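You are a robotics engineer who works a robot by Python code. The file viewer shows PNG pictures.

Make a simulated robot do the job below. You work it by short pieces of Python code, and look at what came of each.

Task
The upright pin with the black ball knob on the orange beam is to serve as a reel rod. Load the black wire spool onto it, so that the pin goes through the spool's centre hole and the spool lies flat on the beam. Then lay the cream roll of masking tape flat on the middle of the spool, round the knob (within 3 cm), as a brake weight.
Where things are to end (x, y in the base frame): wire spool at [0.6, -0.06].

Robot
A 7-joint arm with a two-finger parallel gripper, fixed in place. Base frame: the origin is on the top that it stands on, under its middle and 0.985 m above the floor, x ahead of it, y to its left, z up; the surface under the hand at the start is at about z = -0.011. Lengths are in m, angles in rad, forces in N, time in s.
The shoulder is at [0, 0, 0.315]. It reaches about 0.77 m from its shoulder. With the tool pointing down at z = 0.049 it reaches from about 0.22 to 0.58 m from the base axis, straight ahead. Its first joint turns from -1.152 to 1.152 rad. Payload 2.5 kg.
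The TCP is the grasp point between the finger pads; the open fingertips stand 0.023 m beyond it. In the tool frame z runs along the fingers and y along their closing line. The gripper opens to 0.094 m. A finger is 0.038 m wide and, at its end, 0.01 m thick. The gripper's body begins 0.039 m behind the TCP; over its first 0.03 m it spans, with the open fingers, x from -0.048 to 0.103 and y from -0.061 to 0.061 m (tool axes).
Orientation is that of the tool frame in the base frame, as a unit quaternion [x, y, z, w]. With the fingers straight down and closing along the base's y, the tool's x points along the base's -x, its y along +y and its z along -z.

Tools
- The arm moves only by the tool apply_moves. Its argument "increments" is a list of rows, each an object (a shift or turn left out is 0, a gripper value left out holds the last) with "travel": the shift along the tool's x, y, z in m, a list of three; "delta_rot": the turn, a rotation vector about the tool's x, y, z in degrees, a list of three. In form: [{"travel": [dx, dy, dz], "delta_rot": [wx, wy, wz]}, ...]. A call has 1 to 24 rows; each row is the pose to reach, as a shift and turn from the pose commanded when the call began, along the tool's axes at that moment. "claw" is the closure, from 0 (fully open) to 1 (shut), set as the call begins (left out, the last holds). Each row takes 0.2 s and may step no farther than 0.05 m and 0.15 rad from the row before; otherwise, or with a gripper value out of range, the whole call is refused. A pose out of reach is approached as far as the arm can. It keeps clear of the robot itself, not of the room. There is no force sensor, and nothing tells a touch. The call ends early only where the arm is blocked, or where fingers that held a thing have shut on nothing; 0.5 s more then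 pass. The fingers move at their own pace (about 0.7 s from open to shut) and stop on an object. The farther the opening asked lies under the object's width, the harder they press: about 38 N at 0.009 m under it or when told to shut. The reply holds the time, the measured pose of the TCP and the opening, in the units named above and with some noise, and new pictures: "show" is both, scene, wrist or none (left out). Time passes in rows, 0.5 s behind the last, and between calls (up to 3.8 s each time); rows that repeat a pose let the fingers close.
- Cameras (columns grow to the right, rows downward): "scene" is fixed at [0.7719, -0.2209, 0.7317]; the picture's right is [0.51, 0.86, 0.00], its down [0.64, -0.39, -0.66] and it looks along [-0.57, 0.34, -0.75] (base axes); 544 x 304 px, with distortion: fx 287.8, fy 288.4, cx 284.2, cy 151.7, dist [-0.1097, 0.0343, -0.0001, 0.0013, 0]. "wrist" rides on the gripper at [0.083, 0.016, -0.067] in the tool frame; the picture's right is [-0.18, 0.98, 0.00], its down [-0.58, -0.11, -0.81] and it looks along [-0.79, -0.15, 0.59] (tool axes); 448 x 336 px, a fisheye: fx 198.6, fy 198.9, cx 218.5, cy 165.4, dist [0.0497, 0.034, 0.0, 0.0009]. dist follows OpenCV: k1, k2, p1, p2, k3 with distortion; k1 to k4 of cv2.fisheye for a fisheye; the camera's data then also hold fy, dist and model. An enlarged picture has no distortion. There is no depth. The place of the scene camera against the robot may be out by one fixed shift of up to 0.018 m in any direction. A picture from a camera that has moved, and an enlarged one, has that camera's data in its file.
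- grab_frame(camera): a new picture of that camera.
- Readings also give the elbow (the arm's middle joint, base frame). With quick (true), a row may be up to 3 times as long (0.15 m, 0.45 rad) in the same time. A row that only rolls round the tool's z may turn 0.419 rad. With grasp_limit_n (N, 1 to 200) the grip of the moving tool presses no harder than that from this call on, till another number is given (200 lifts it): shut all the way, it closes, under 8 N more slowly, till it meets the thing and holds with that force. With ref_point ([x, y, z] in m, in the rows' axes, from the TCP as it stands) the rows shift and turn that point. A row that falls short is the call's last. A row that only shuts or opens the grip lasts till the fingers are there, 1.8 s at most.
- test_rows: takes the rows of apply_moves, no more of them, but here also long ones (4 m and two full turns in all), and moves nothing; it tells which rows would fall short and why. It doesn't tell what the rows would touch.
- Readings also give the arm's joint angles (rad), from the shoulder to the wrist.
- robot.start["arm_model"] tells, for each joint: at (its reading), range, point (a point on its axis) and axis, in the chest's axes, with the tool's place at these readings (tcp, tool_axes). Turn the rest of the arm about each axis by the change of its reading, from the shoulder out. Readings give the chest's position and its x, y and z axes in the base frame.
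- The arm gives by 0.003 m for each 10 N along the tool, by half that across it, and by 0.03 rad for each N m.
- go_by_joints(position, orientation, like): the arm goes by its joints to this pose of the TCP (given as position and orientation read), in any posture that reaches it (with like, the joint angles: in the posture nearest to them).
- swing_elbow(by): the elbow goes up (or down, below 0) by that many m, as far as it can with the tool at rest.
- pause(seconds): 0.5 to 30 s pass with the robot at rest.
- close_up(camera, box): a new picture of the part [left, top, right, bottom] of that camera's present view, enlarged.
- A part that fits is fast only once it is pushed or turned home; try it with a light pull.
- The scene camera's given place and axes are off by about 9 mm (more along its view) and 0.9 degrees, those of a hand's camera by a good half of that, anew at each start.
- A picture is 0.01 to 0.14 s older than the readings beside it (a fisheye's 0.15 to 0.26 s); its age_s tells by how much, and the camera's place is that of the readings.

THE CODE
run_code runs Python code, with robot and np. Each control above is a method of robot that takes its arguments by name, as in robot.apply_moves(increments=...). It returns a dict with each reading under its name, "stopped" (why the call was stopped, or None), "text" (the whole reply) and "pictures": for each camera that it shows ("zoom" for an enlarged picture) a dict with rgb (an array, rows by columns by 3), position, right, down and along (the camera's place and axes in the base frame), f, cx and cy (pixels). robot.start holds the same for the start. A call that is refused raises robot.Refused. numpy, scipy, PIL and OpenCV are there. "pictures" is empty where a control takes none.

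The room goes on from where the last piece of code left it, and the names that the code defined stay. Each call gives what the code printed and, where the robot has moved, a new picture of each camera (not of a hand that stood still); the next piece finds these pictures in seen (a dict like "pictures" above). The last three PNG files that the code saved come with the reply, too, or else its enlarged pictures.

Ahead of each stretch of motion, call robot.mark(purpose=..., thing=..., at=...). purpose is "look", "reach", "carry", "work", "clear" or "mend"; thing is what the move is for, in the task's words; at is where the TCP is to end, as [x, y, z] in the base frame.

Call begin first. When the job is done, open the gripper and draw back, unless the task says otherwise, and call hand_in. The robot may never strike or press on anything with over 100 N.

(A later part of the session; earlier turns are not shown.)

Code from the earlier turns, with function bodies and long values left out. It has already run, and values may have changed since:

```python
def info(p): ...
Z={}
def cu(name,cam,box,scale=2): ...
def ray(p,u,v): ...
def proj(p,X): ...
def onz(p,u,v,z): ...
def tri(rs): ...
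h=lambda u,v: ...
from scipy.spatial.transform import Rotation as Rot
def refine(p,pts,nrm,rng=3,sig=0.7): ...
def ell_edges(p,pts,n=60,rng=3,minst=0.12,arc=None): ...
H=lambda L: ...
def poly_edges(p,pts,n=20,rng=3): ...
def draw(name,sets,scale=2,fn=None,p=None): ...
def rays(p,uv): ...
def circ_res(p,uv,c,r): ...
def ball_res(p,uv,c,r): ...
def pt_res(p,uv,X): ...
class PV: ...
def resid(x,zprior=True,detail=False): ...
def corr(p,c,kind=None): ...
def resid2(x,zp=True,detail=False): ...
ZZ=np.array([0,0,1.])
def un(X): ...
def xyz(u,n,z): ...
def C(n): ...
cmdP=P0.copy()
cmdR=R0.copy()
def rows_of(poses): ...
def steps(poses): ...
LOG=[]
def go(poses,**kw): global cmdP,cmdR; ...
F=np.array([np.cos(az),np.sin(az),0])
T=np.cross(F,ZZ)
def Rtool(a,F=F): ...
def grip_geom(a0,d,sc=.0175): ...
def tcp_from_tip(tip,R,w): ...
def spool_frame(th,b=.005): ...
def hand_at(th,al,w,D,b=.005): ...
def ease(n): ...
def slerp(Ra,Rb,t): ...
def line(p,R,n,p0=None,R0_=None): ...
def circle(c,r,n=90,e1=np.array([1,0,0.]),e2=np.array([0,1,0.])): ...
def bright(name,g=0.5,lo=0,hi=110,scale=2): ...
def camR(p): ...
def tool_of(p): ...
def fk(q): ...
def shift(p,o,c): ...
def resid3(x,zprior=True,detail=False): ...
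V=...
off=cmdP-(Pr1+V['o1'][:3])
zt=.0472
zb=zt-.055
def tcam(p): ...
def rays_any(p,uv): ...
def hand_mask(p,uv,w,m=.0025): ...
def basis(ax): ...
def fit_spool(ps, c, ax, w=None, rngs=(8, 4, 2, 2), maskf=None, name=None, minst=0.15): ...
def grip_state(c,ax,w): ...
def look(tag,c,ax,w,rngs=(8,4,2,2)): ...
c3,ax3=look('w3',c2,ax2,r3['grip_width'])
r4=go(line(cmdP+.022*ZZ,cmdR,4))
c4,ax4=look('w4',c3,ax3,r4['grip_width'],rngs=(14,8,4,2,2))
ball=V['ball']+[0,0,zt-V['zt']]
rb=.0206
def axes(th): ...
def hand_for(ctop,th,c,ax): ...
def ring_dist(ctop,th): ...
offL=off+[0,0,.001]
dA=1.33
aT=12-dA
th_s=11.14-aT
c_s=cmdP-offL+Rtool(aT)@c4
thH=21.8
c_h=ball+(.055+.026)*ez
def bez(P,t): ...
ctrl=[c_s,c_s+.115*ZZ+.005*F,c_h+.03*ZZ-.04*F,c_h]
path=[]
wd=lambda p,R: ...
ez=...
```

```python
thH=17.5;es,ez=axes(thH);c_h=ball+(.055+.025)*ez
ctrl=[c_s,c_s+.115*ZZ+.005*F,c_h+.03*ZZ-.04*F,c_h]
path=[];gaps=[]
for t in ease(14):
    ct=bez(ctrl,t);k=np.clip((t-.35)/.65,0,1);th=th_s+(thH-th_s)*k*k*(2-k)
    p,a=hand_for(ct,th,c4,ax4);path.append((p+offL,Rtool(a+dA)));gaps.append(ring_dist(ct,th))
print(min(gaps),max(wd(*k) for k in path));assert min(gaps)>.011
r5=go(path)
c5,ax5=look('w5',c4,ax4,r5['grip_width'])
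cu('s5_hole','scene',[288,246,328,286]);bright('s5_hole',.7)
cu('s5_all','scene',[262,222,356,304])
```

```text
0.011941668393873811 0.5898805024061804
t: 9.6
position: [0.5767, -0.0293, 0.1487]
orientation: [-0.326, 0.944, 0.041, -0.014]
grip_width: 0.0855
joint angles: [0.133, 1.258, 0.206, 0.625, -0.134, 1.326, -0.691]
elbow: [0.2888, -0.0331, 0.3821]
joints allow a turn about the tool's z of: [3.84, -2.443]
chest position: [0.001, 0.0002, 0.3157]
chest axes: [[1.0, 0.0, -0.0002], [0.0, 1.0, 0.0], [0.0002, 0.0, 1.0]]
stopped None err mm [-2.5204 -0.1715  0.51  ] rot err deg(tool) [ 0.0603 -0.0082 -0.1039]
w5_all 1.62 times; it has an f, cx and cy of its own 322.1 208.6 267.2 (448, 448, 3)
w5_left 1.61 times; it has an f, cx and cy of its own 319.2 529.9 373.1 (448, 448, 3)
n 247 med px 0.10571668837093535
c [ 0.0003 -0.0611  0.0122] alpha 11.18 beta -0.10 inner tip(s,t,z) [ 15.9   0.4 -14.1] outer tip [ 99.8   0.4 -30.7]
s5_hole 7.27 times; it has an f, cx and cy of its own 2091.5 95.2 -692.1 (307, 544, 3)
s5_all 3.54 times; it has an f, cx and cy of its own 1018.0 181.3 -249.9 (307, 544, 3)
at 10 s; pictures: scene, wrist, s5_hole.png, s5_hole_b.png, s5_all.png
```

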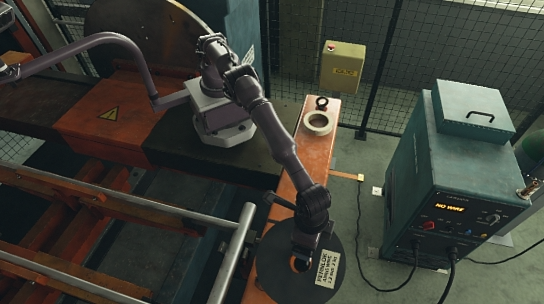

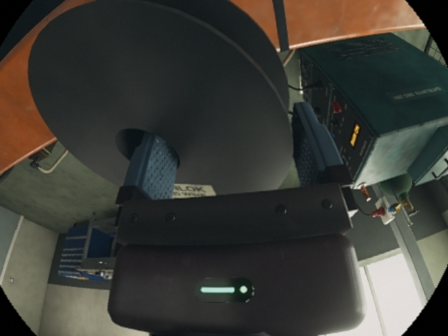

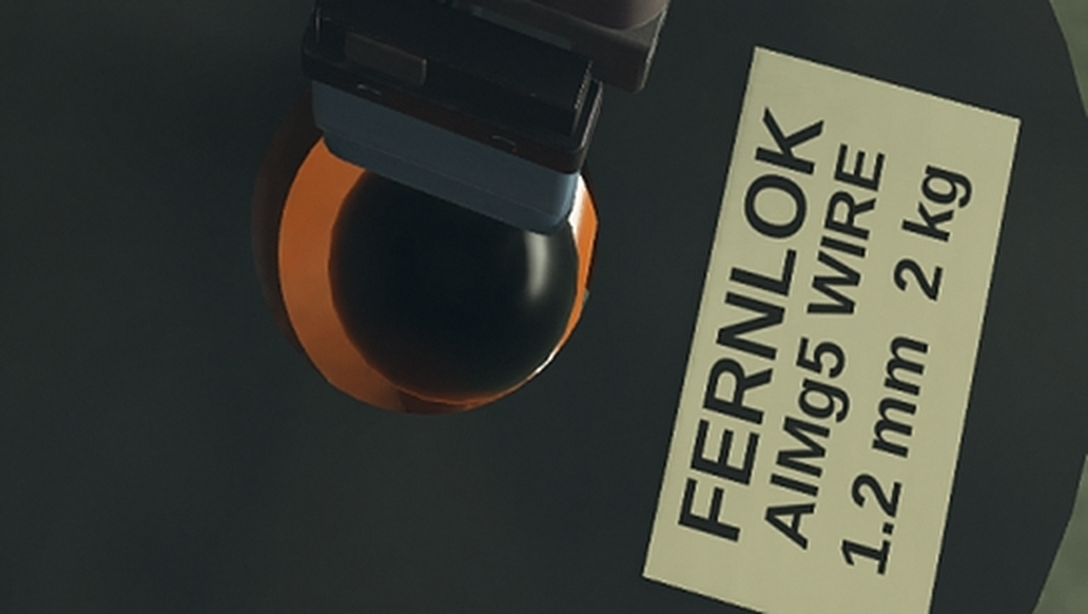

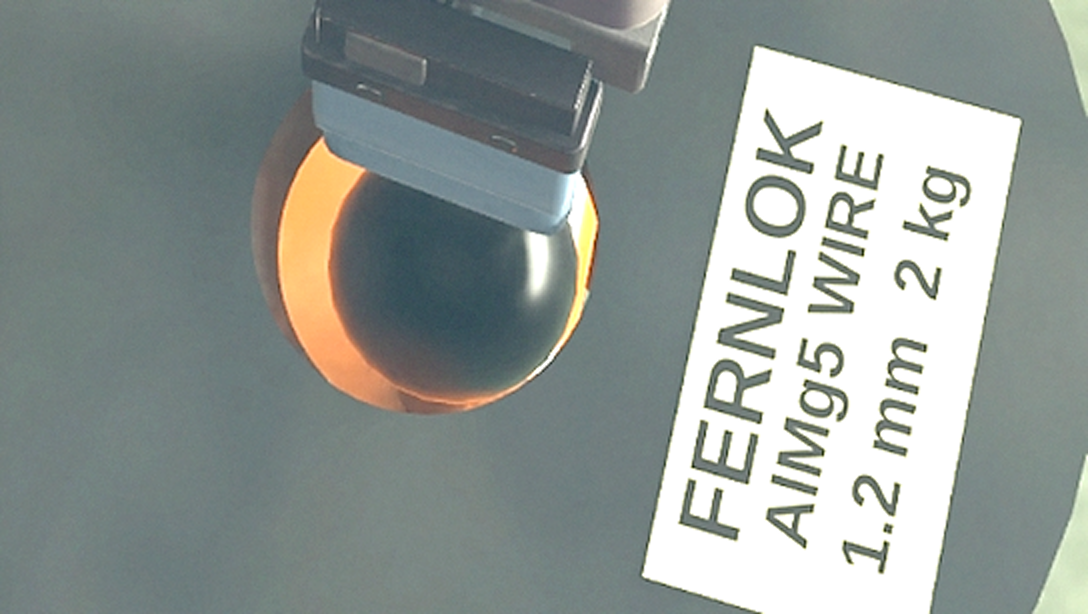

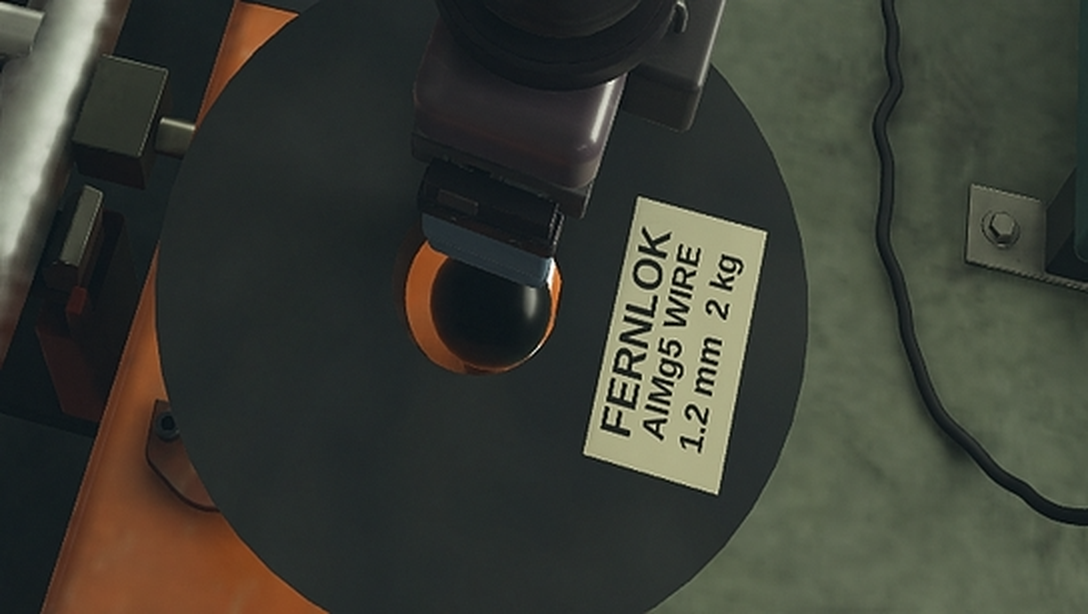

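```python
def scene_fit(tag,r,c,ax,name=None):
    P=np.array(r['position']);R=tool_of(Z['w'+tag])[1]
    def mf(p,uv):
        q=dict(p);q['position']=R.T@(p['position']-P)
        for k in('right','down','along'):q[k]=R.T@p[k]
        d=rays_any(q,uv);o=q['position'];hit=hand_mask(q,uv,r['grip_width'],.004)
        t1=(np.array([-.06,-.065,-.3])-o)/d;t2=(np.array([.11,.065,-.04])-o)/d
        big=np.minimum(t1,t2).max(1)<np.maximum(t1,t2).min(1)
        return hit|big
    cw,aw=fit_spool([C('s'+tag+'_all')],P+R@c,R@ax,maskf=mf,rngs=(4,3,2,2),name='s'+tag+'_all')
    print('by readings',P+R@c,R@ax,'by scene',cw,aw)
    for lab,cc,aa in(('read',P+R@c,R@ax),('scene',cw,aw)):
        es=-F+(F@aa)*aa;es/=np.linalg.norm(es);v=ball-cc
        print(lab,'tilt %.2f side %.2f'%(np.degrees(np.arcsin(aa@F)),np.degrees(np.arcsin(aa@T))),'ball in spool (s,T,z)',np.round(np.array([v@es,(v-(v@aa)*aa)@T,v@aa])*1000,1),'far edge z %.4f near %.4f'%((cc-.1*es-.055*aa)[2]-zb,(cc+.1*es-.055*aa)[2]-zb))
    return cw,aw
cw5,aw5=scene_fit('5',r5,c5,ax5)
print('cmd',cmdP+cmdR@c5, cmdP, fk(r5['joint angles'])[0],tool_of(Z['w5'])[0])
for P,R,r in LOG: print((fk(r['joint angles'])[0]-P)*1000,(np.array(r['position'])-P)*1000,np.degrees(Rot.from_matrix(R.T@fk(r['joint angles'])[1]).as_rotvec()))
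e1,e2,_=basis(aw5);p=C('s5_hole');vb=ball-p['position'];b1,b2,_=basis(vb)
draw('s5_hole',[proj(p,circle(cw5,.0258,60,e1,e2)),proj(p,circle(cw5-.055*aw5,.0258,60,e1,e2)),proj(p,circle(ball,rb,60,b1,b2))])
```

```text
n 132 med px 0.1287923021666419
by readings [ 0.6133 -0.0766  0.1312] [ 0.1738 -0.2185  0.9602] by scene [ 0.6126 -0.0768  0.1284] [ 0.1648 -0.2352  0.9579]
read tilt 16.21 side -0.14 ball in spool (s,T,z) [ -0.5  -1.3 -84.3] far edge z 0.0582 near 0.1141
scene tilt 16.67 side 0.86 ball in spool (s,T,z) [ -0.7  -0.5 -81.6] far edge z 0.0548 near 0.1122
cmd [ 0.6158 -0.0765  0.1307] [ 0.5792 -0.0291  0.1482] [ 0.577  -0.0293  0.1485] [ 0.5773 -0.0296  0.147 ]
[-0.0343  0.1751 -1.4231] [-0.6987  0.4217 -1.6504] [0.0874 0.1612 0.0124]
[ 1.3744 -0.4184  0.5312] [ 1.1609 -0.5841  1.1198] [0.1302 0.0802 0.1989]
[0.7811 0.6456 0.68  ] [-0.0391  0.0159 -0.2802] [-0.5708 -0.0627 -0.0755]
[-0.8059 -0.0924 -0.831 ] [-0.8391  0.5159 -0.8802] [-1.2453  0.0064 -0.0088]
[-2.1833 -0.2082  0.305 ] [-2.5204 -0.1715  0.51  ] [-0.0089 -0.0186 -0.0617]
at 10 s; pictures: s5_all_o.png, s5_hole_o.png
```

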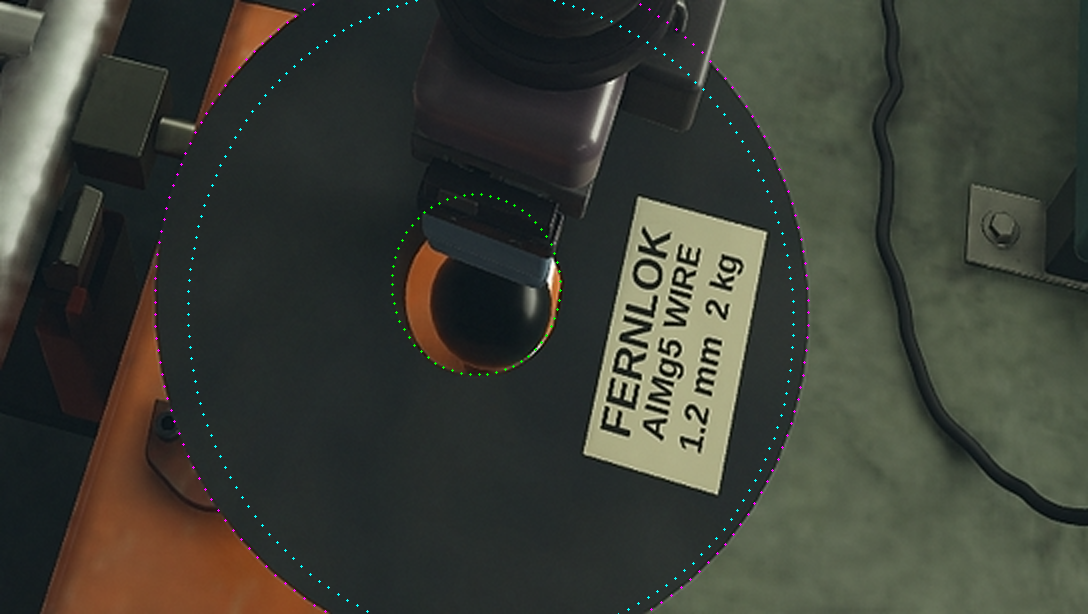

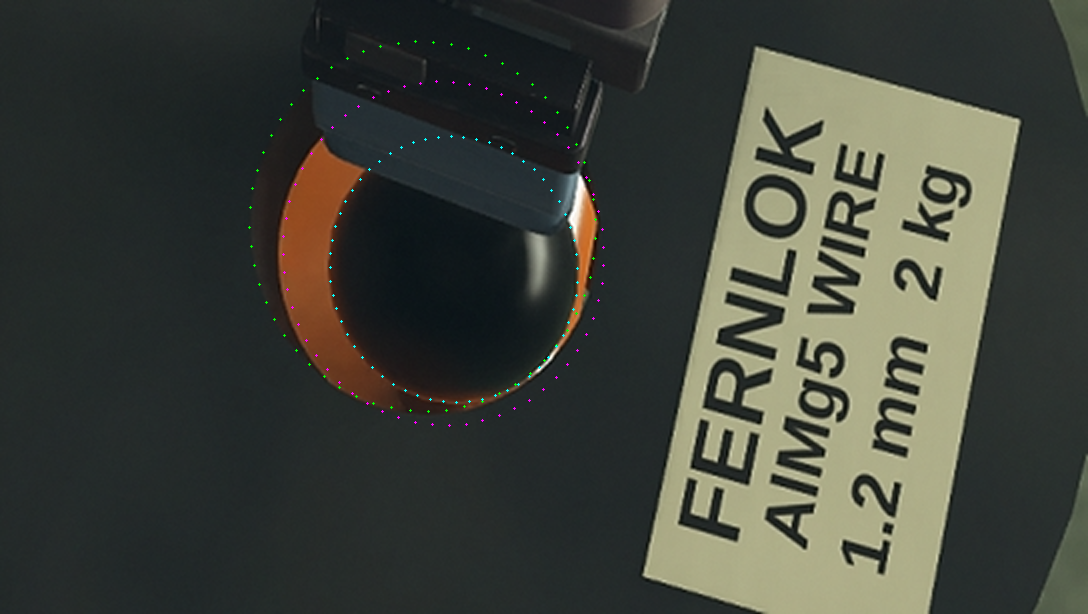

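```python
off5=np.array([.0028,.0003,.0018]);dA=0
th0=np.degrees(np.arcsin((cmdR@ax5)@F));thD=21.8
es0,ez0=axes(th0);v0=ball-(cmdP+cmdR@c5-off5);s0_,t0_,z0_=v0@es0,v0@T,v0@ez0;print(th0,s0_,t0_,z0_)
path=[]
for t in ease(9):
    th=th0+(thD-th0)*t;es,ez=axes(th)
    z_=z0_+(-.0352-z0_)*t;s_=s0_+(.004-s0_)*t**3
    ct=ball-z_*ez-s_*es-t0_*(1-t)*T
    p,a=hand_for(ct,th,c5,ax5);path.append((p+off5,Rtool(a)))
    print(round(th,1),round(wd(*path[-1]),4),'far z %.4f'%((ct-.1*es-.055*ez)[2]-zb))
r6=go(path)
c6,ax6=look('w6',c5,ax5,r6['grip_width'])
cu('s6_hole','scene',[286,246,326,286]);cu('s6_all','scene',[262,222,356,304])
cw6,aw6=scene_fit('6',r6,c6,ax6);bright('s6_hole',.7);bright('w6_all',.7)
```

```text
16.20328465069204 4.592723693030928e-05 -0.001476656629316686 -0.08209447102993182
16.4 0.5902 far z 0.0540
16.9 0.5911 far z 0.0490
17.7 0.5923 far z 0.0417
18.5 0.5938 far z 0.0331
19.5 0.5955 far z 0.0240
20.3 0.5973 far z 0.0153
21.1 0.5989 far z 0.0079
21.6 0.6002 far z 0.0028
21.8 0.6007 far z 0.0008
t: 12.0
position: [0.5757, -0.0246, 0.1063]
orientation: [-0.326, 0.941, 0.089, -0.029]
grip_width: 0.0854
joint angles: [0.131, 1.445, 0.236, 0.4, -0.099, 1.431, -0.731]
elbow: [0.299, -0.033, 0.3275]
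joints allow a turn about the tool's z of: [3.84, -2.269]
chest position: [0.001, 0.0002, 0.3157]
chest axes: [[1.0, 0.0, -0.0002], [0.0, 1.0, 0.0], [0.0002, 0.0, 1.0]]
stopped None err mm [-2.1163  0.3328 -0.0157] rot err deg(tool) [-0.113  -0.1575 -0.2309]
w6_all 1.62 times; it has an f, cx and cy of its own 322.1 208.6 267.2 (448, 448, 3)
w6_left 1.61 times; it has an f, cx and cy of its own 319.2 529.9 373.1 (448, 448, 3)
n 244 med px 0.10286406728523531
c [ 0.0004 -0.061   0.0121] alpha 11.16 beta -0.09 inner tip(s,t,z) [ 15.9   0.4 -14.3] outer tip [ 99.6   0.4 -30.8]
s6_hole 7.27 times; it has an f, cx and cy of its own 2091.5 110.3 -692.1 (307, 544, 3)
s6_all 3.54 times; it has an f, cx and cy of its own 1018.0 181.3 -249.9 (307, 544, 3)
n 119 med px 0.10048880650480219
by readings [ 0.611  -0.0703  0.0831] [ 0.2306 -0.2918  0.9282] by scene [ 0.6103 -0.0716  0.0814] [ 0.219  -0.3025  0.9276]
read tilt 21.84 side -0.12 ball in spool (s,T,z) [  3.1   0.9 -36.9] far edge z 0.0027 near 0.0771
scene tilt 21.91 side 0.78 ball in spool (s,T,z) [  4.3   0.1 -35.6] far edge z 0.0009 near 0.0755
at 12 s; pictures: scene, wrist, s6_all_o.png, s6_hole_b.png, w6_all_b.png
```

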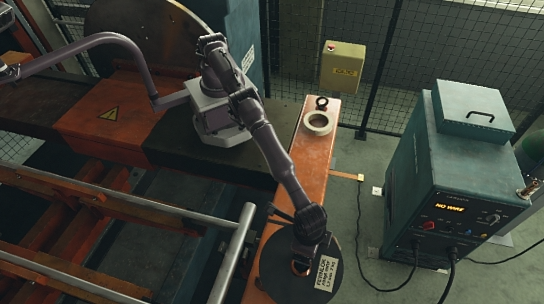

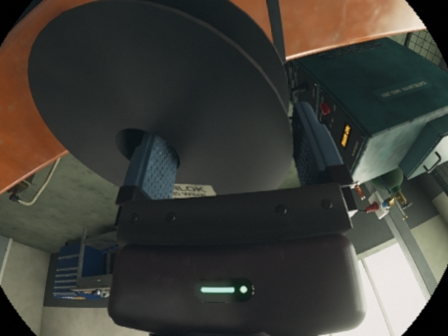

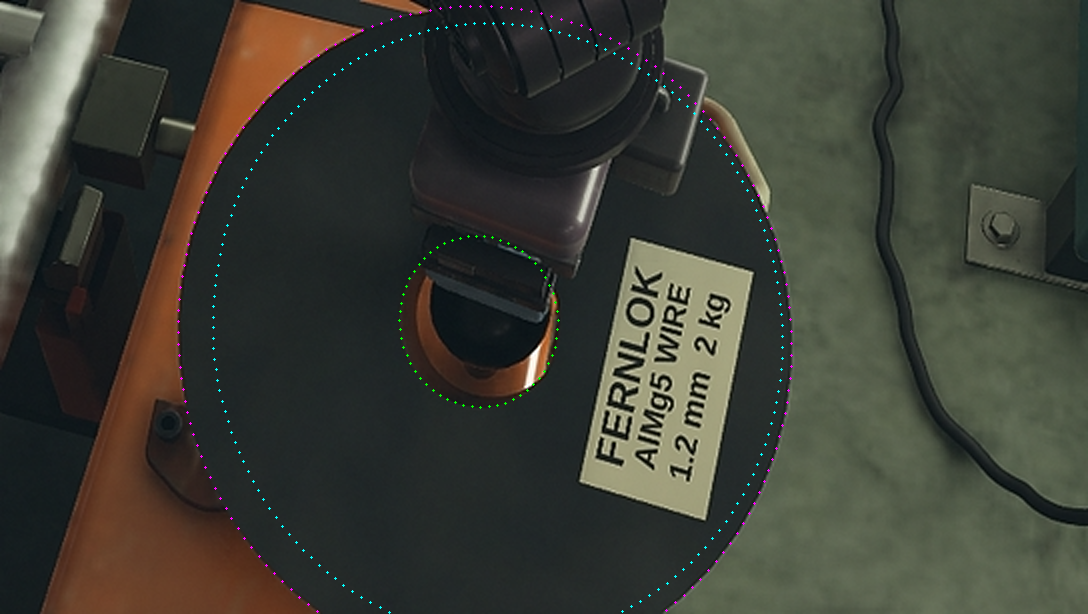

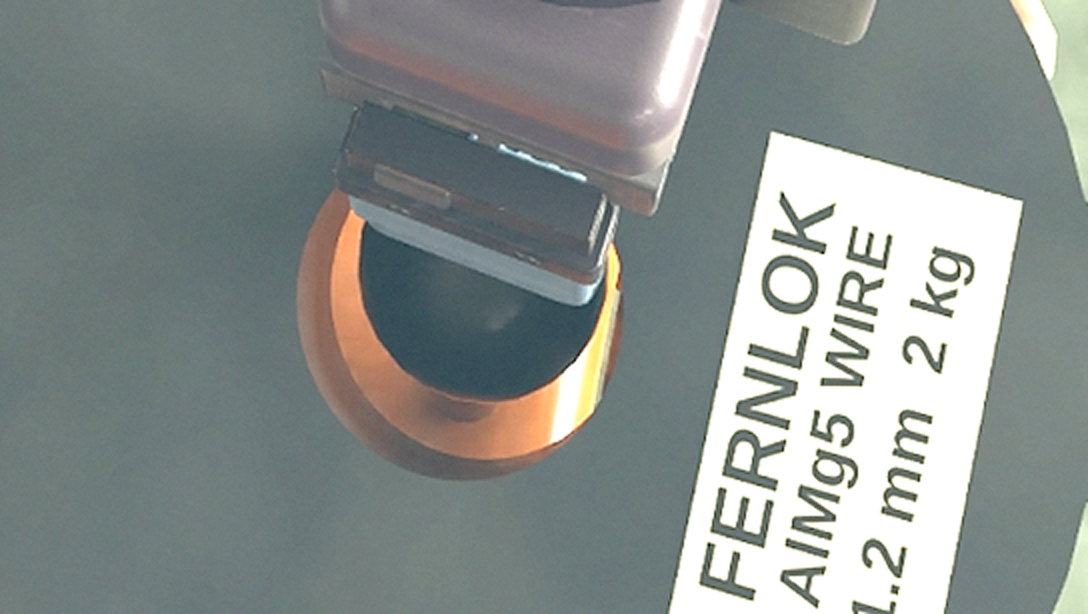

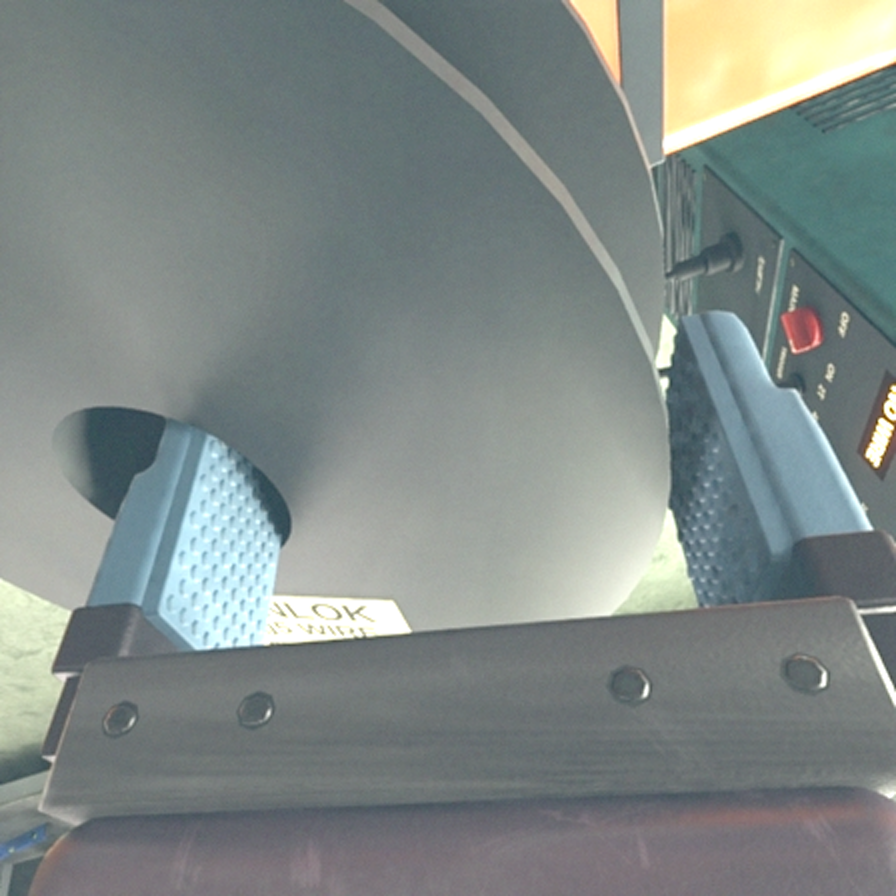

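```python
Dn=.0308;bb=.0052
def finger_gap(P,R,w):
    v=R.T@(ball-P);g=[]
    for lo,hi in(([-.019,-w/2-.010,-.05],[.019,-w/2,.023]),([-.019,-w/2-.0145,-.05],[.019,-w/2,.007])):
        g.append(np.linalg.norm(v-np.clip(v,lo,hi))-rb)
    return min(g)
al_of=lambda th:11.2+(38-11.2)*(21.8-th)/21.8
for th in (21.8,19.5,17,14,11,8,5,2,0):
    P,R=hand_at(th,al_of(th),.0885,Dn,bb);print(th,round(al_of(th),1),P,'gap %.4f'%finger_gap(P,R,.0885),'inner depth %.4f'%(Dn-.0885*np.sin(np.radians(al_of(th)))))
print(cmdP-off5)
Pa,Ra=hand_at(21.8,11.2,.0885,Dn,bb);d_=cmdP-(Pa+off5);print(d_)
path=[]
for t,k in zip(ease(4),(.5,0.1,0,0)):
    th=21.8+(19.0-21.8)*t;P,R=hand_at(th,al_of(th),.0885,Dn,bb);path.append((P+off5+k*d_,R))
r7=go(path,grasp_limit_n=8)
def check(tag,r,c,ax,dal):
    Rr=Rot.from_rotvec([np.radians(-dal),0,0]).as_matrix();tip=np.array([0,r['grip_width']/2,.023]);tip0=np.array([0,wlast/2,.023])
    c,ax=look('w'+tag,Rr@(c-tip0)+tip,Rr@ax,r['grip_width'],rngs=(16,10,6,3,2,2))
    cu('s'+tag+'_all','scene',[262,222,356,304])
    cw,aw=scene_fit(tag,r,c,ax)
    return c,ax,cw,aw
wlast=r6['grip_width'];c7,ax7,cw7,aw7=check('7',r7,c6,ax6,2);wlast=r7['grip_width']
draw('w7_all',[proj(tcam(Z['w7_all']),circle(c7,.0258,60,*basis(ax7)[:2]))])
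```

```text
21.8 11.2 [ 0.5761 -0.0272  0.1034] gap 0.0017 inner depth 0.0136
19.5 14.0 [ 0.5735 -0.0238  0.1004] gap 0.0025 inner depth 0.0093
17 17.1 [ 0.5707 -0.0202  0.0969] gap 0.0033 inner depth 0.0048
14 20.8 [ 0.5674 -0.016   0.0921] gap 0.0045 inner depth -0.0006
11 24.5 [ 0.5642 -0.012   0.0868] gap 0.0057 inner depth -0.0059
8 28.2 [ 0.5612 -0.0081  0.0808] gap 0.0070 inner depth -0.0110
5 31.9 [ 0.5584 -0.0046  0.0742] gap 0.0085 inner depth -0.0159
2 35.5 [ 0.5559 -0.0013  0.067 ] gap 0.0101 inner depth -0.0206
0 38.0 [0.5544 0.0006 0.0618] gap 0.0113 inner depth -0.0237
[ 0.575  -0.0252  0.1045]
[-0.0011  0.002   0.0011]
t: 13.2
position: [0.5746, -0.0218, 0.1061]
orientation: [-0.327, 0.944, 0.032, -0.01]
grip_width: 0.0857
joint angles: [0.115, 1.304, 0.192, 0.679, -0.141, 1.211, -0.674]
elbow: [0.2945, -0.0273, 0.3655]
joints allow a turn about the tool's z of: [3.84, -2.443]
chest position: [0.001, 0.0002, 0.3157]
chest axes: [[1.0, 0.0, -0.0001], [0.0, 1.0, 0.0], [0.0001, 0.0, 1.0]]
stopped None err mm [-1.1129  0.9932  4.5336] rot err deg(tool) [ 0.5153 -0.1023 -0.2159]
w7_all 1.62 times; it has an f, cx and cy of its own 322.1 208.6 267.2 (448, 448, 3)
w7_left 1.61 times; it has an f, cx and cy of its own 319.2 529.9 373.1 (448, 448, 3)
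n 258 med px 0.10616546201507937
c [ 0.0006 -0.0608  0.0211] alpha 14.44 beta -2.19 inner tip(s,t,z) [16.9  0.7 -6.3] outer tip [ 99.9   0.7 -27.7]
s7_all 3.54 times; it has an f, cx and cy of its own 1018.0 181.3 -249.9 (307, 544, 3)
n 133 med px 0.12026998656953321
by readings [ 0.6108 -0.0687  0.081 ] [ 0.2237 -0.2237  0.9486] by scene [ 0.6094 -0.0686  0.0774] [ 0.1933 -0.2435  0.9504]
read tilt 18.30 side -2.21 ball in spool (s,T,z) [  4.7   0.4 -34.2] far edge z 0.0052 near 0.0680
scene tilt 18.11 side -0.13 ball in spool (s,T,z) [  5.1   0.6 -30.4] far edge z 0.0018 near 0.0640
at 13 s; pictures: scene, wrist, s7_all.png, s7_all_o.png, w7_all_o.png
```

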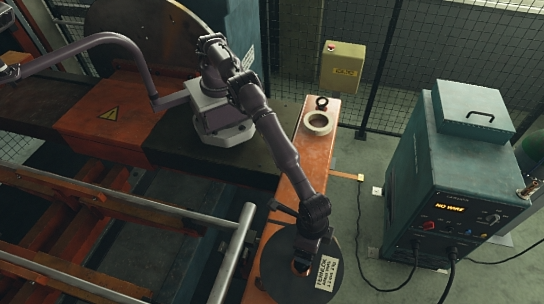

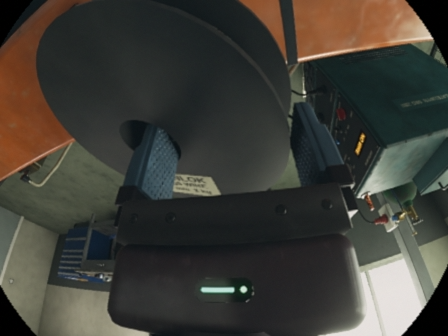

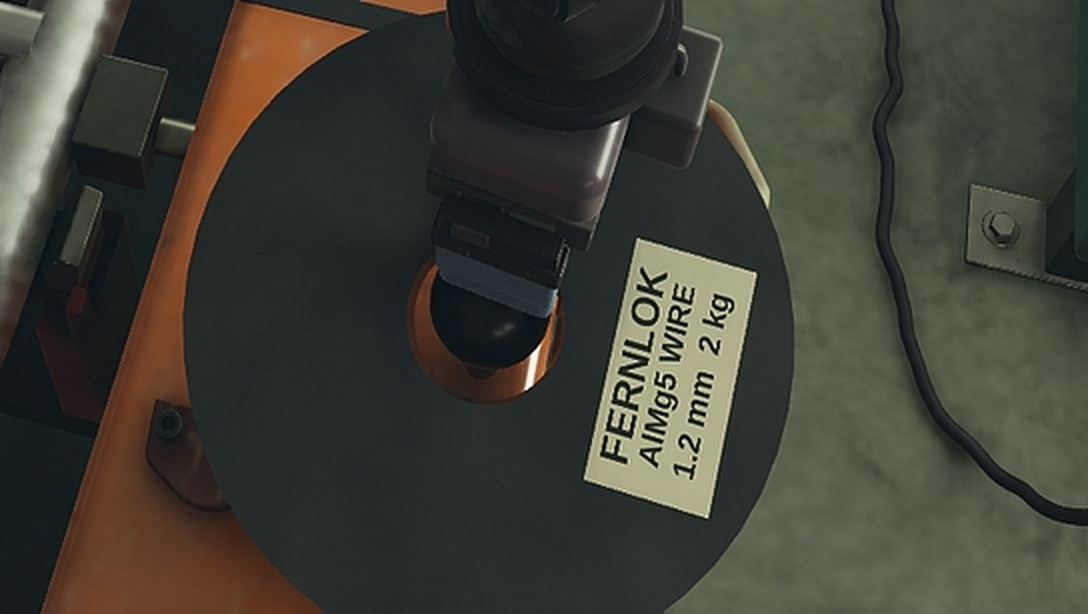

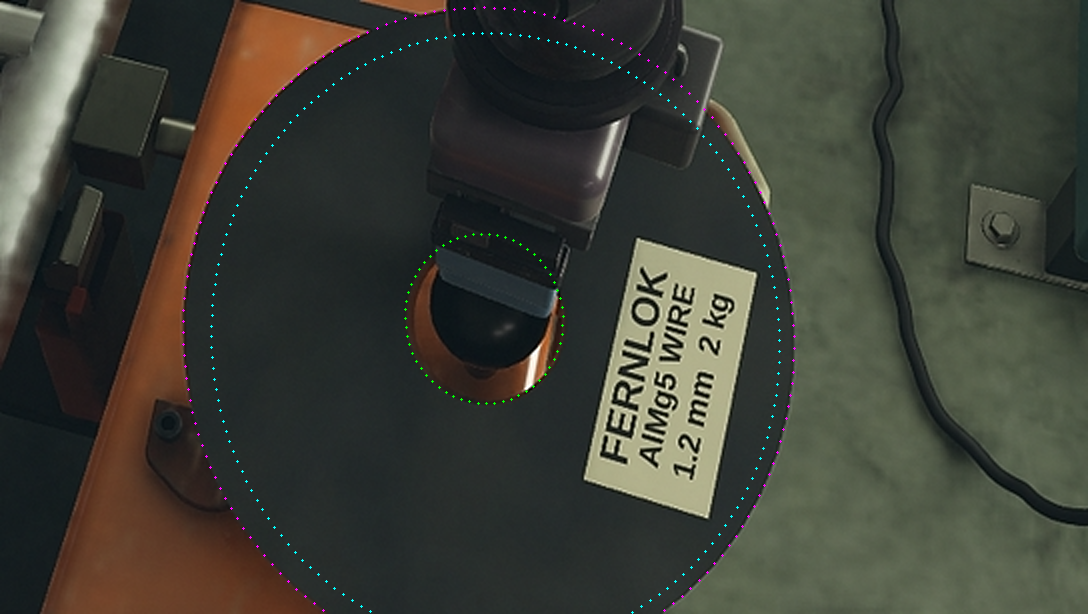

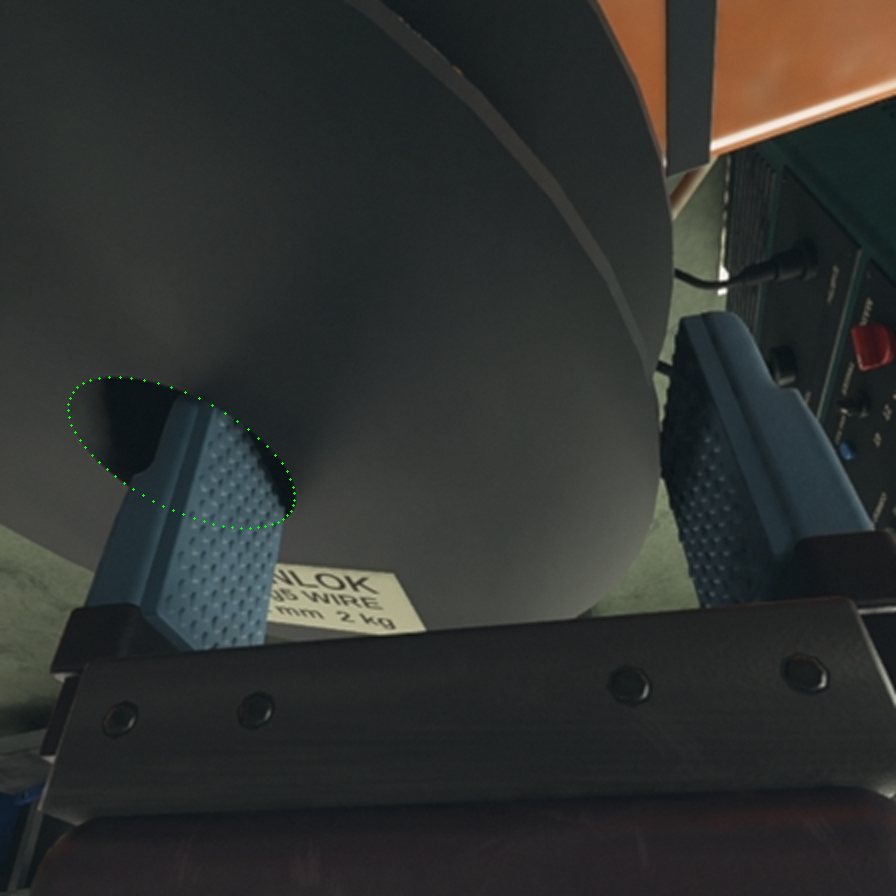

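```python
c8,ax8=look('w8',c7,ax7,r7['grip_width'])
print(tool_of(Z['w7'])[0],tool_of(Z['w8'])[0],tool_of(seen['wrist'])[0],cmdP,fk(r7['joint angles'])[0])
cu('s8_hole','scene',[286,246,326,286]);bright('s8_hole',.7)
cu('w8_top','wrist',[130,0,290,70]);bright('w8_top',.7)
bright('w8_left',.7)
```

```text
w8_all 1.62 times; it has an f, cx and cy of its own 322.1 208.6 267.2 (448, 448, 3)
w8_left 1.61 times; it has an f, cx and cy of its own 319.2 529.9 373.1 (448, 448, 3)
n 259 med px 0.10832275136621447
c [ 0.0006 -0.0608  0.0211] alpha 14.46 beta -2.19 inner tip(s,t,z) [16.9  0.7 -6.3] outer tip [ 99.9   0.7 -27.7]
[ 0.5737 -0.0212  0.1046] [ 0.5737 -0.0212  0.1046] [ 0.5737 -0.0212  0.1046] [ 0.5757 -0.0228  0.1016] [ 0.5749 -0.0204  0.1055]
s8_hole 7.27 times; it has an f, cx and cy of its own 2091.5 110.3 -692.1 (307, 544, 3)
w8_top 2.16 times; it has an f, cx and cy of its own 429.5 250.0 567.3 (448, 448, 3)
at 13 s; pictures: w8_top.png, w8_top_b.png, w8_left_b.png
```

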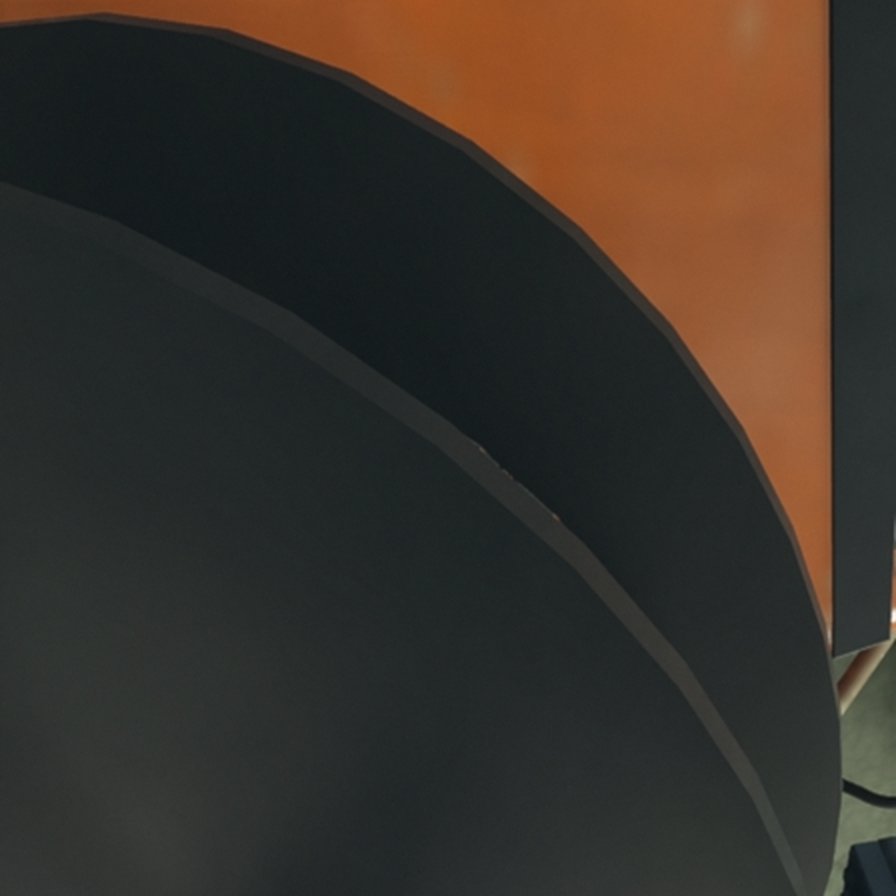

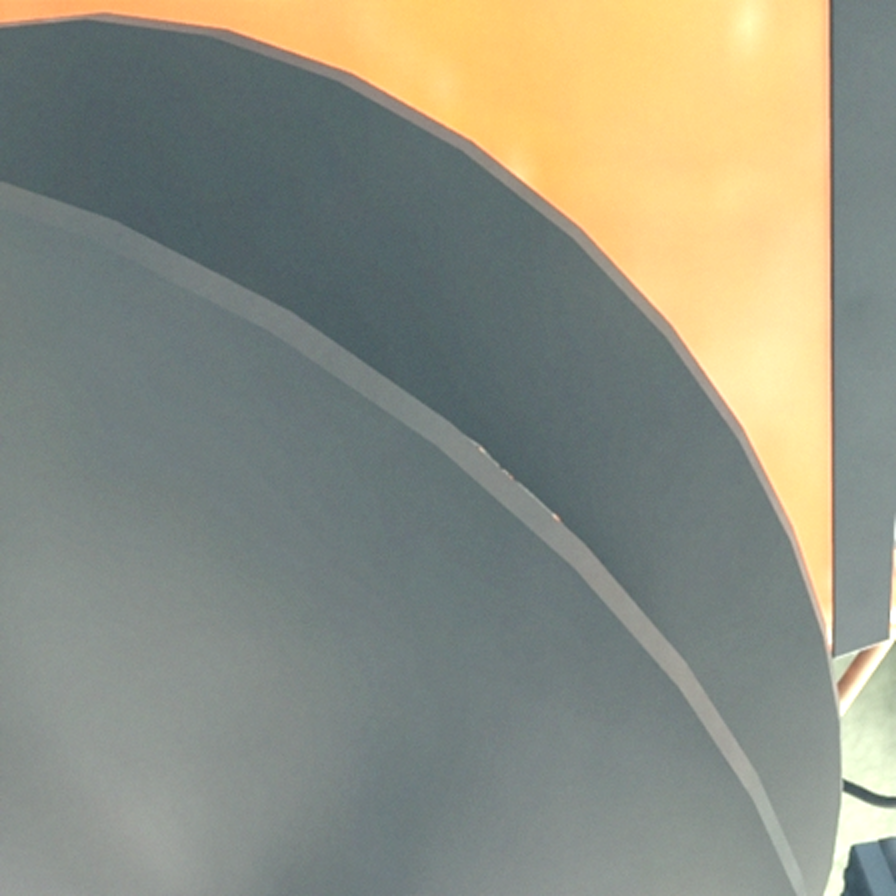

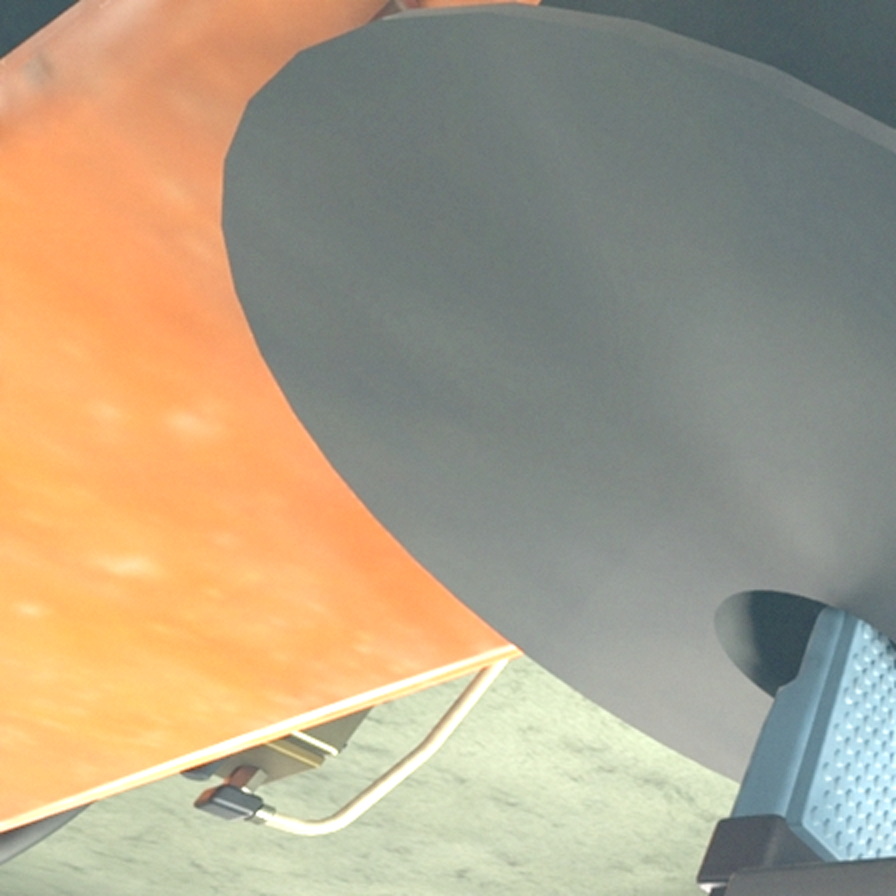

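```python
Dn=.0277
Pa,Ra=hand_at(18.1,14.45,.0857,Dn,bb);off7=cmdP-Pa;print(off7,off7@F,off7@T)
al_of=lambda th:14.0+(34-14.0)*(18.1-th)/18.1
for th in (17,14,11,8,5,2,0):
    P,R=hand_at(th,al_of(th),.089,Dn,bb);print(th,round(al_of(th),1),P,'gap %.4f %.4f'%(finger_gap(P,R,.089),finger_gap(P+.0025*F-.002*ZZ,R,.094)),'inner depth %.4f'%(Dn-.089*np.sin(np.radians(al_of(th)))))
P,R=hand_at(17.3,al_of(17.3),.089,Dn,bb)
off8=np.array([off7[0],off7[1],0.0])
r8=go(line(P+off8-.0022*axes(17.3)[0],R,3),grasp_limit_n=12)
c8,ax8,cw8,aw8=check('8',r8,c7,ax7,0);wlast=r8['grip_width']
```

```text
[ 0.0038 -0.001   0.0011] 0.003100786726674887 -0.002391128552696573
17 15.2 [ 0.5718 -0.0217  0.0984] gap 0.0033 0.0015 inner depth 0.0043
14 18.5 [ 0.5687 -0.0177  0.0935] gap 0.0038 0.0017 inner depth -0.0006
11 21.8 [ 0.5656 -0.0138  0.0881] gap 0.0043 0.0019 inner depth -0.0054
8 25.2 [ 0.5628 -0.0102  0.0822] gap 0.0049 0.0023 inner depth -0.0101
5 28.5 [ 0.5602 -0.0068  0.0757] gap 0.0057 0.0028 inner depth -0.0147
2 31.8 [ 0.5578 -0.0038  0.0685] gap 0.0065 0.0035 inner depth -0.0192
0 34.0 [ 0.5564 -0.002   0.0635] gap 0.0071 0.0040 inner depth -0.0221
t: 14.0
position: [0.5762, -0.0186, 0.1041]
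orientation: [-0.324, 0.946, 0.022, -0.009]
grip_width: 0.086
joint angles: [0.105, 1.295, 0.182, 0.7, -0.152, 1.189, -0.653]
elbow: [0.2942, -0.025, 0.3721]
joints allow a turn about the tool's z of: [3.84, -2.443]
chest position: [0.001, 0.0002, 0.3157]
chest axes: [[1.0, 0.0, 0.0], [0.0, 1.0, 0.0], [0.0, 0.0, 1.0]]
stopped None err mm [-1.0451  6.1544  5.9106] rot err deg(tool) [-0.303   0.1503  0.191 ]
w8_all 1.62 times; it has an f, cx and cy of its own 322.1 208.6 267.2 (448, 448, 3)
w8_left 1.61 times; it has an f, cx and cy of its own 319.2 529.9 373.1 (448, 448, 3)
n 263 med px 0.10220019800382833
c [ 0.0007 -0.0606  0.0228] alpha 15.20 beta -2.89 inner tip(s,t,z) [17.   0.7 -4.8] outer tip [100.    0.7 -27.3]
s8_all 3.54 times; it has an f, cx and cy of its own 1018.0 181.3 -249.9 (307, 544, 3)
n 118 med px 0.10631107959784349
by readings [ 0.612  -0.0662  0.0785] [ 0.2298 -0.21    0.9503] by scene [ 0.6102 -0.0671  0.0763] [ 0.2597 -0.182   0.9484]
read tilt 17.88 side -2.97 ball in spool (s,T,z) [  4.5   2.6 -31.6] far edge z 0.0034 near 0.0647
scene tilt 17.66 side -5.31 ball in spool (s,T,z) [  5.   -0.5 -29.2] far edge z 0.0017 near 0.0621
at 14 s; pictures: scene, wrist, w8_all_o.png, s8_all.png, s8_all_o.png
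```

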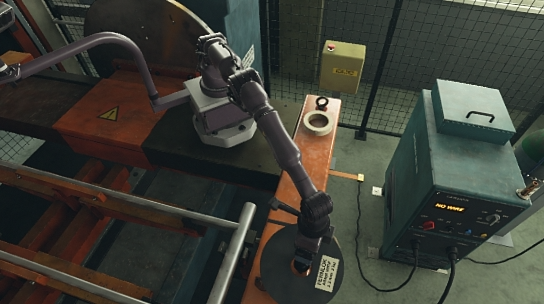

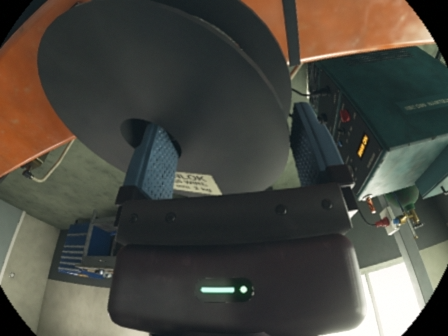

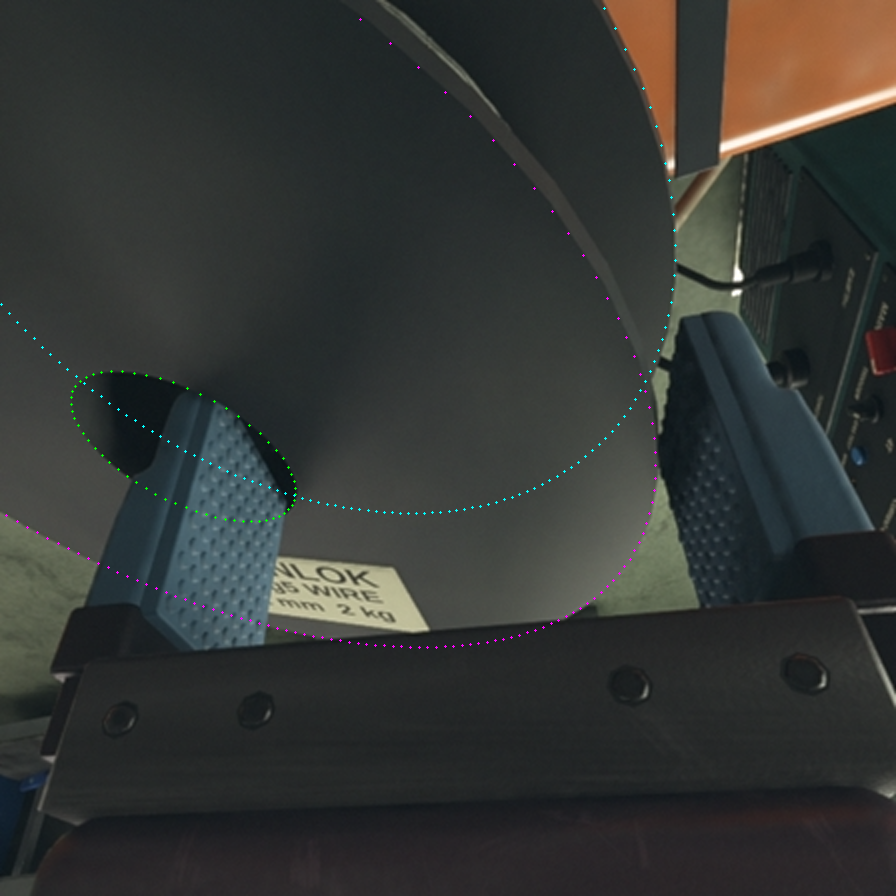

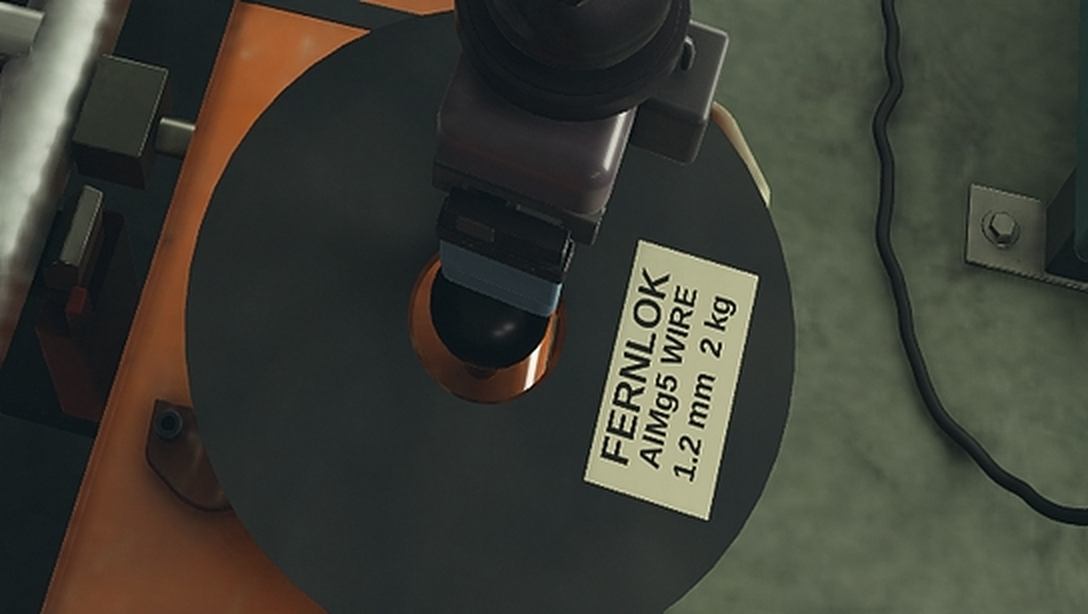

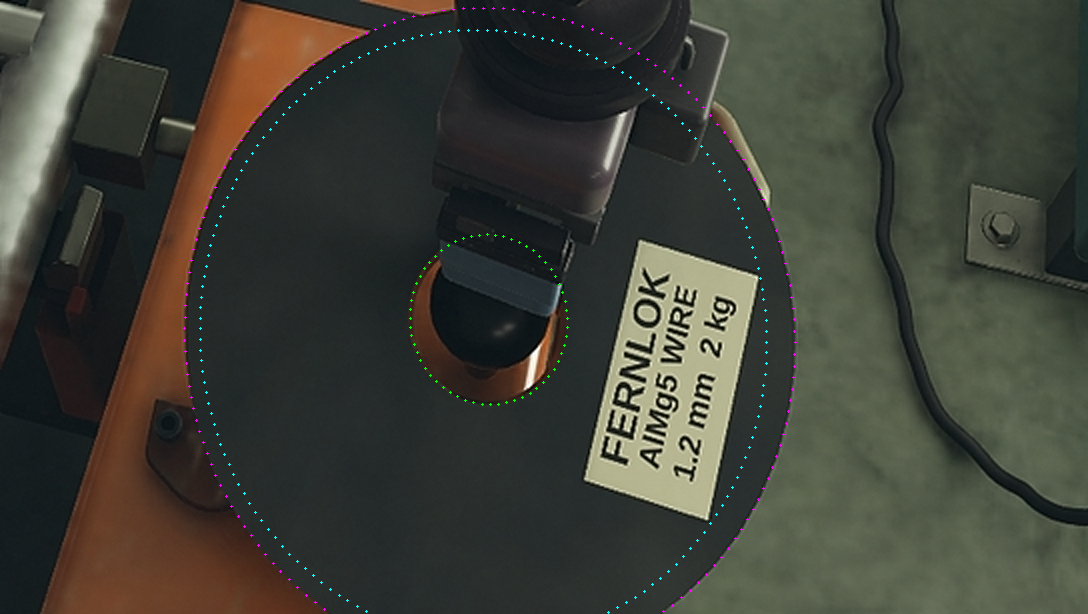

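```python
def roll_path(tha,thb,n,comp=.0022):
    out=[]
    for t in ease(n):
        th=tha+(thb-tha)*t;P,R=hand_at(th,al_of(th),.089,Dn,bb);out.append((P+off8-comp*axes(th)[0],R))
    return out
r9=go(roll_path(17.3,12,5),grasp_limit_n=9.5)
c9,ax9,cw9,aw9=check('9',r9,c8,ax8,4);wlast=r9['grip_width']
```

```text
t: 15.3
position: [0.5705, -0.0114, 0.0909]
orientation: [-0.325, 0.943, -0.06, 0.023]
grip_width: 0.0855
joint angles: [0.033, 1.196, 0.093, 0.949, -0.232, 0.929, -0.534]
elbow: [0.291, -0.0064, 0.4]
joints allow a turn about the tool's z of: [4.014, -2.793]
chest position: [0.001, 0.0002, 0.3157]
chest axes: [[1.0, 0.0, 0.0], [0.0, 1.0, 0.0], [0.0, 0.0, 1.0]]
stopped None err mm [-1.2507  6.3218  1.3767] rot err deg(tool) [-1.3726 -0.2554 -0.013 ]
w9_all 1.62 times; it has an f, cx and cy of its own 322.1 208.6 267.2 (448, 448, 3)
w9_left 1.61 times; it has an f, cx and cy of its own 319.2 529.9 373.1 (448, 448, 3)
n 311 med px 0.10346731912401974
c [ 0.0021 -0.0604  0.0294] alpha 18.13 beta -4.94 inner tip(s,t,z) [18.8  1.5  0.8] outer tip [100.1   1.5 -25.7]
s9_all 3.54 times; it has an f, cx and cy of its own 1018.0 181.3 -249.9 (307, 544, 3)
n 138 med px 0.10057890916228333
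by readings [ 0.608  -0.0628  0.0694] [ 0.1833 -0.0953  0.9784] by scene [ 0.6062 -0.0634  0.0667] [ 0.1752 -0.0971  0.9797]
read tilt 10.83 side -4.92 ball in spool (s,T,z) [  5.1   1.4 -20.9] far edge z 0.0046 near 0.0421
scene tilt 10.62 side -4.49 ball in spool (s,T,z) [  5.  -0. -18.] far edge z 0.0022 near 0.0390
at 19 s; pictures: scene, wrist, w9_all_o.png, s9_all.png, s9_all_o.png
```

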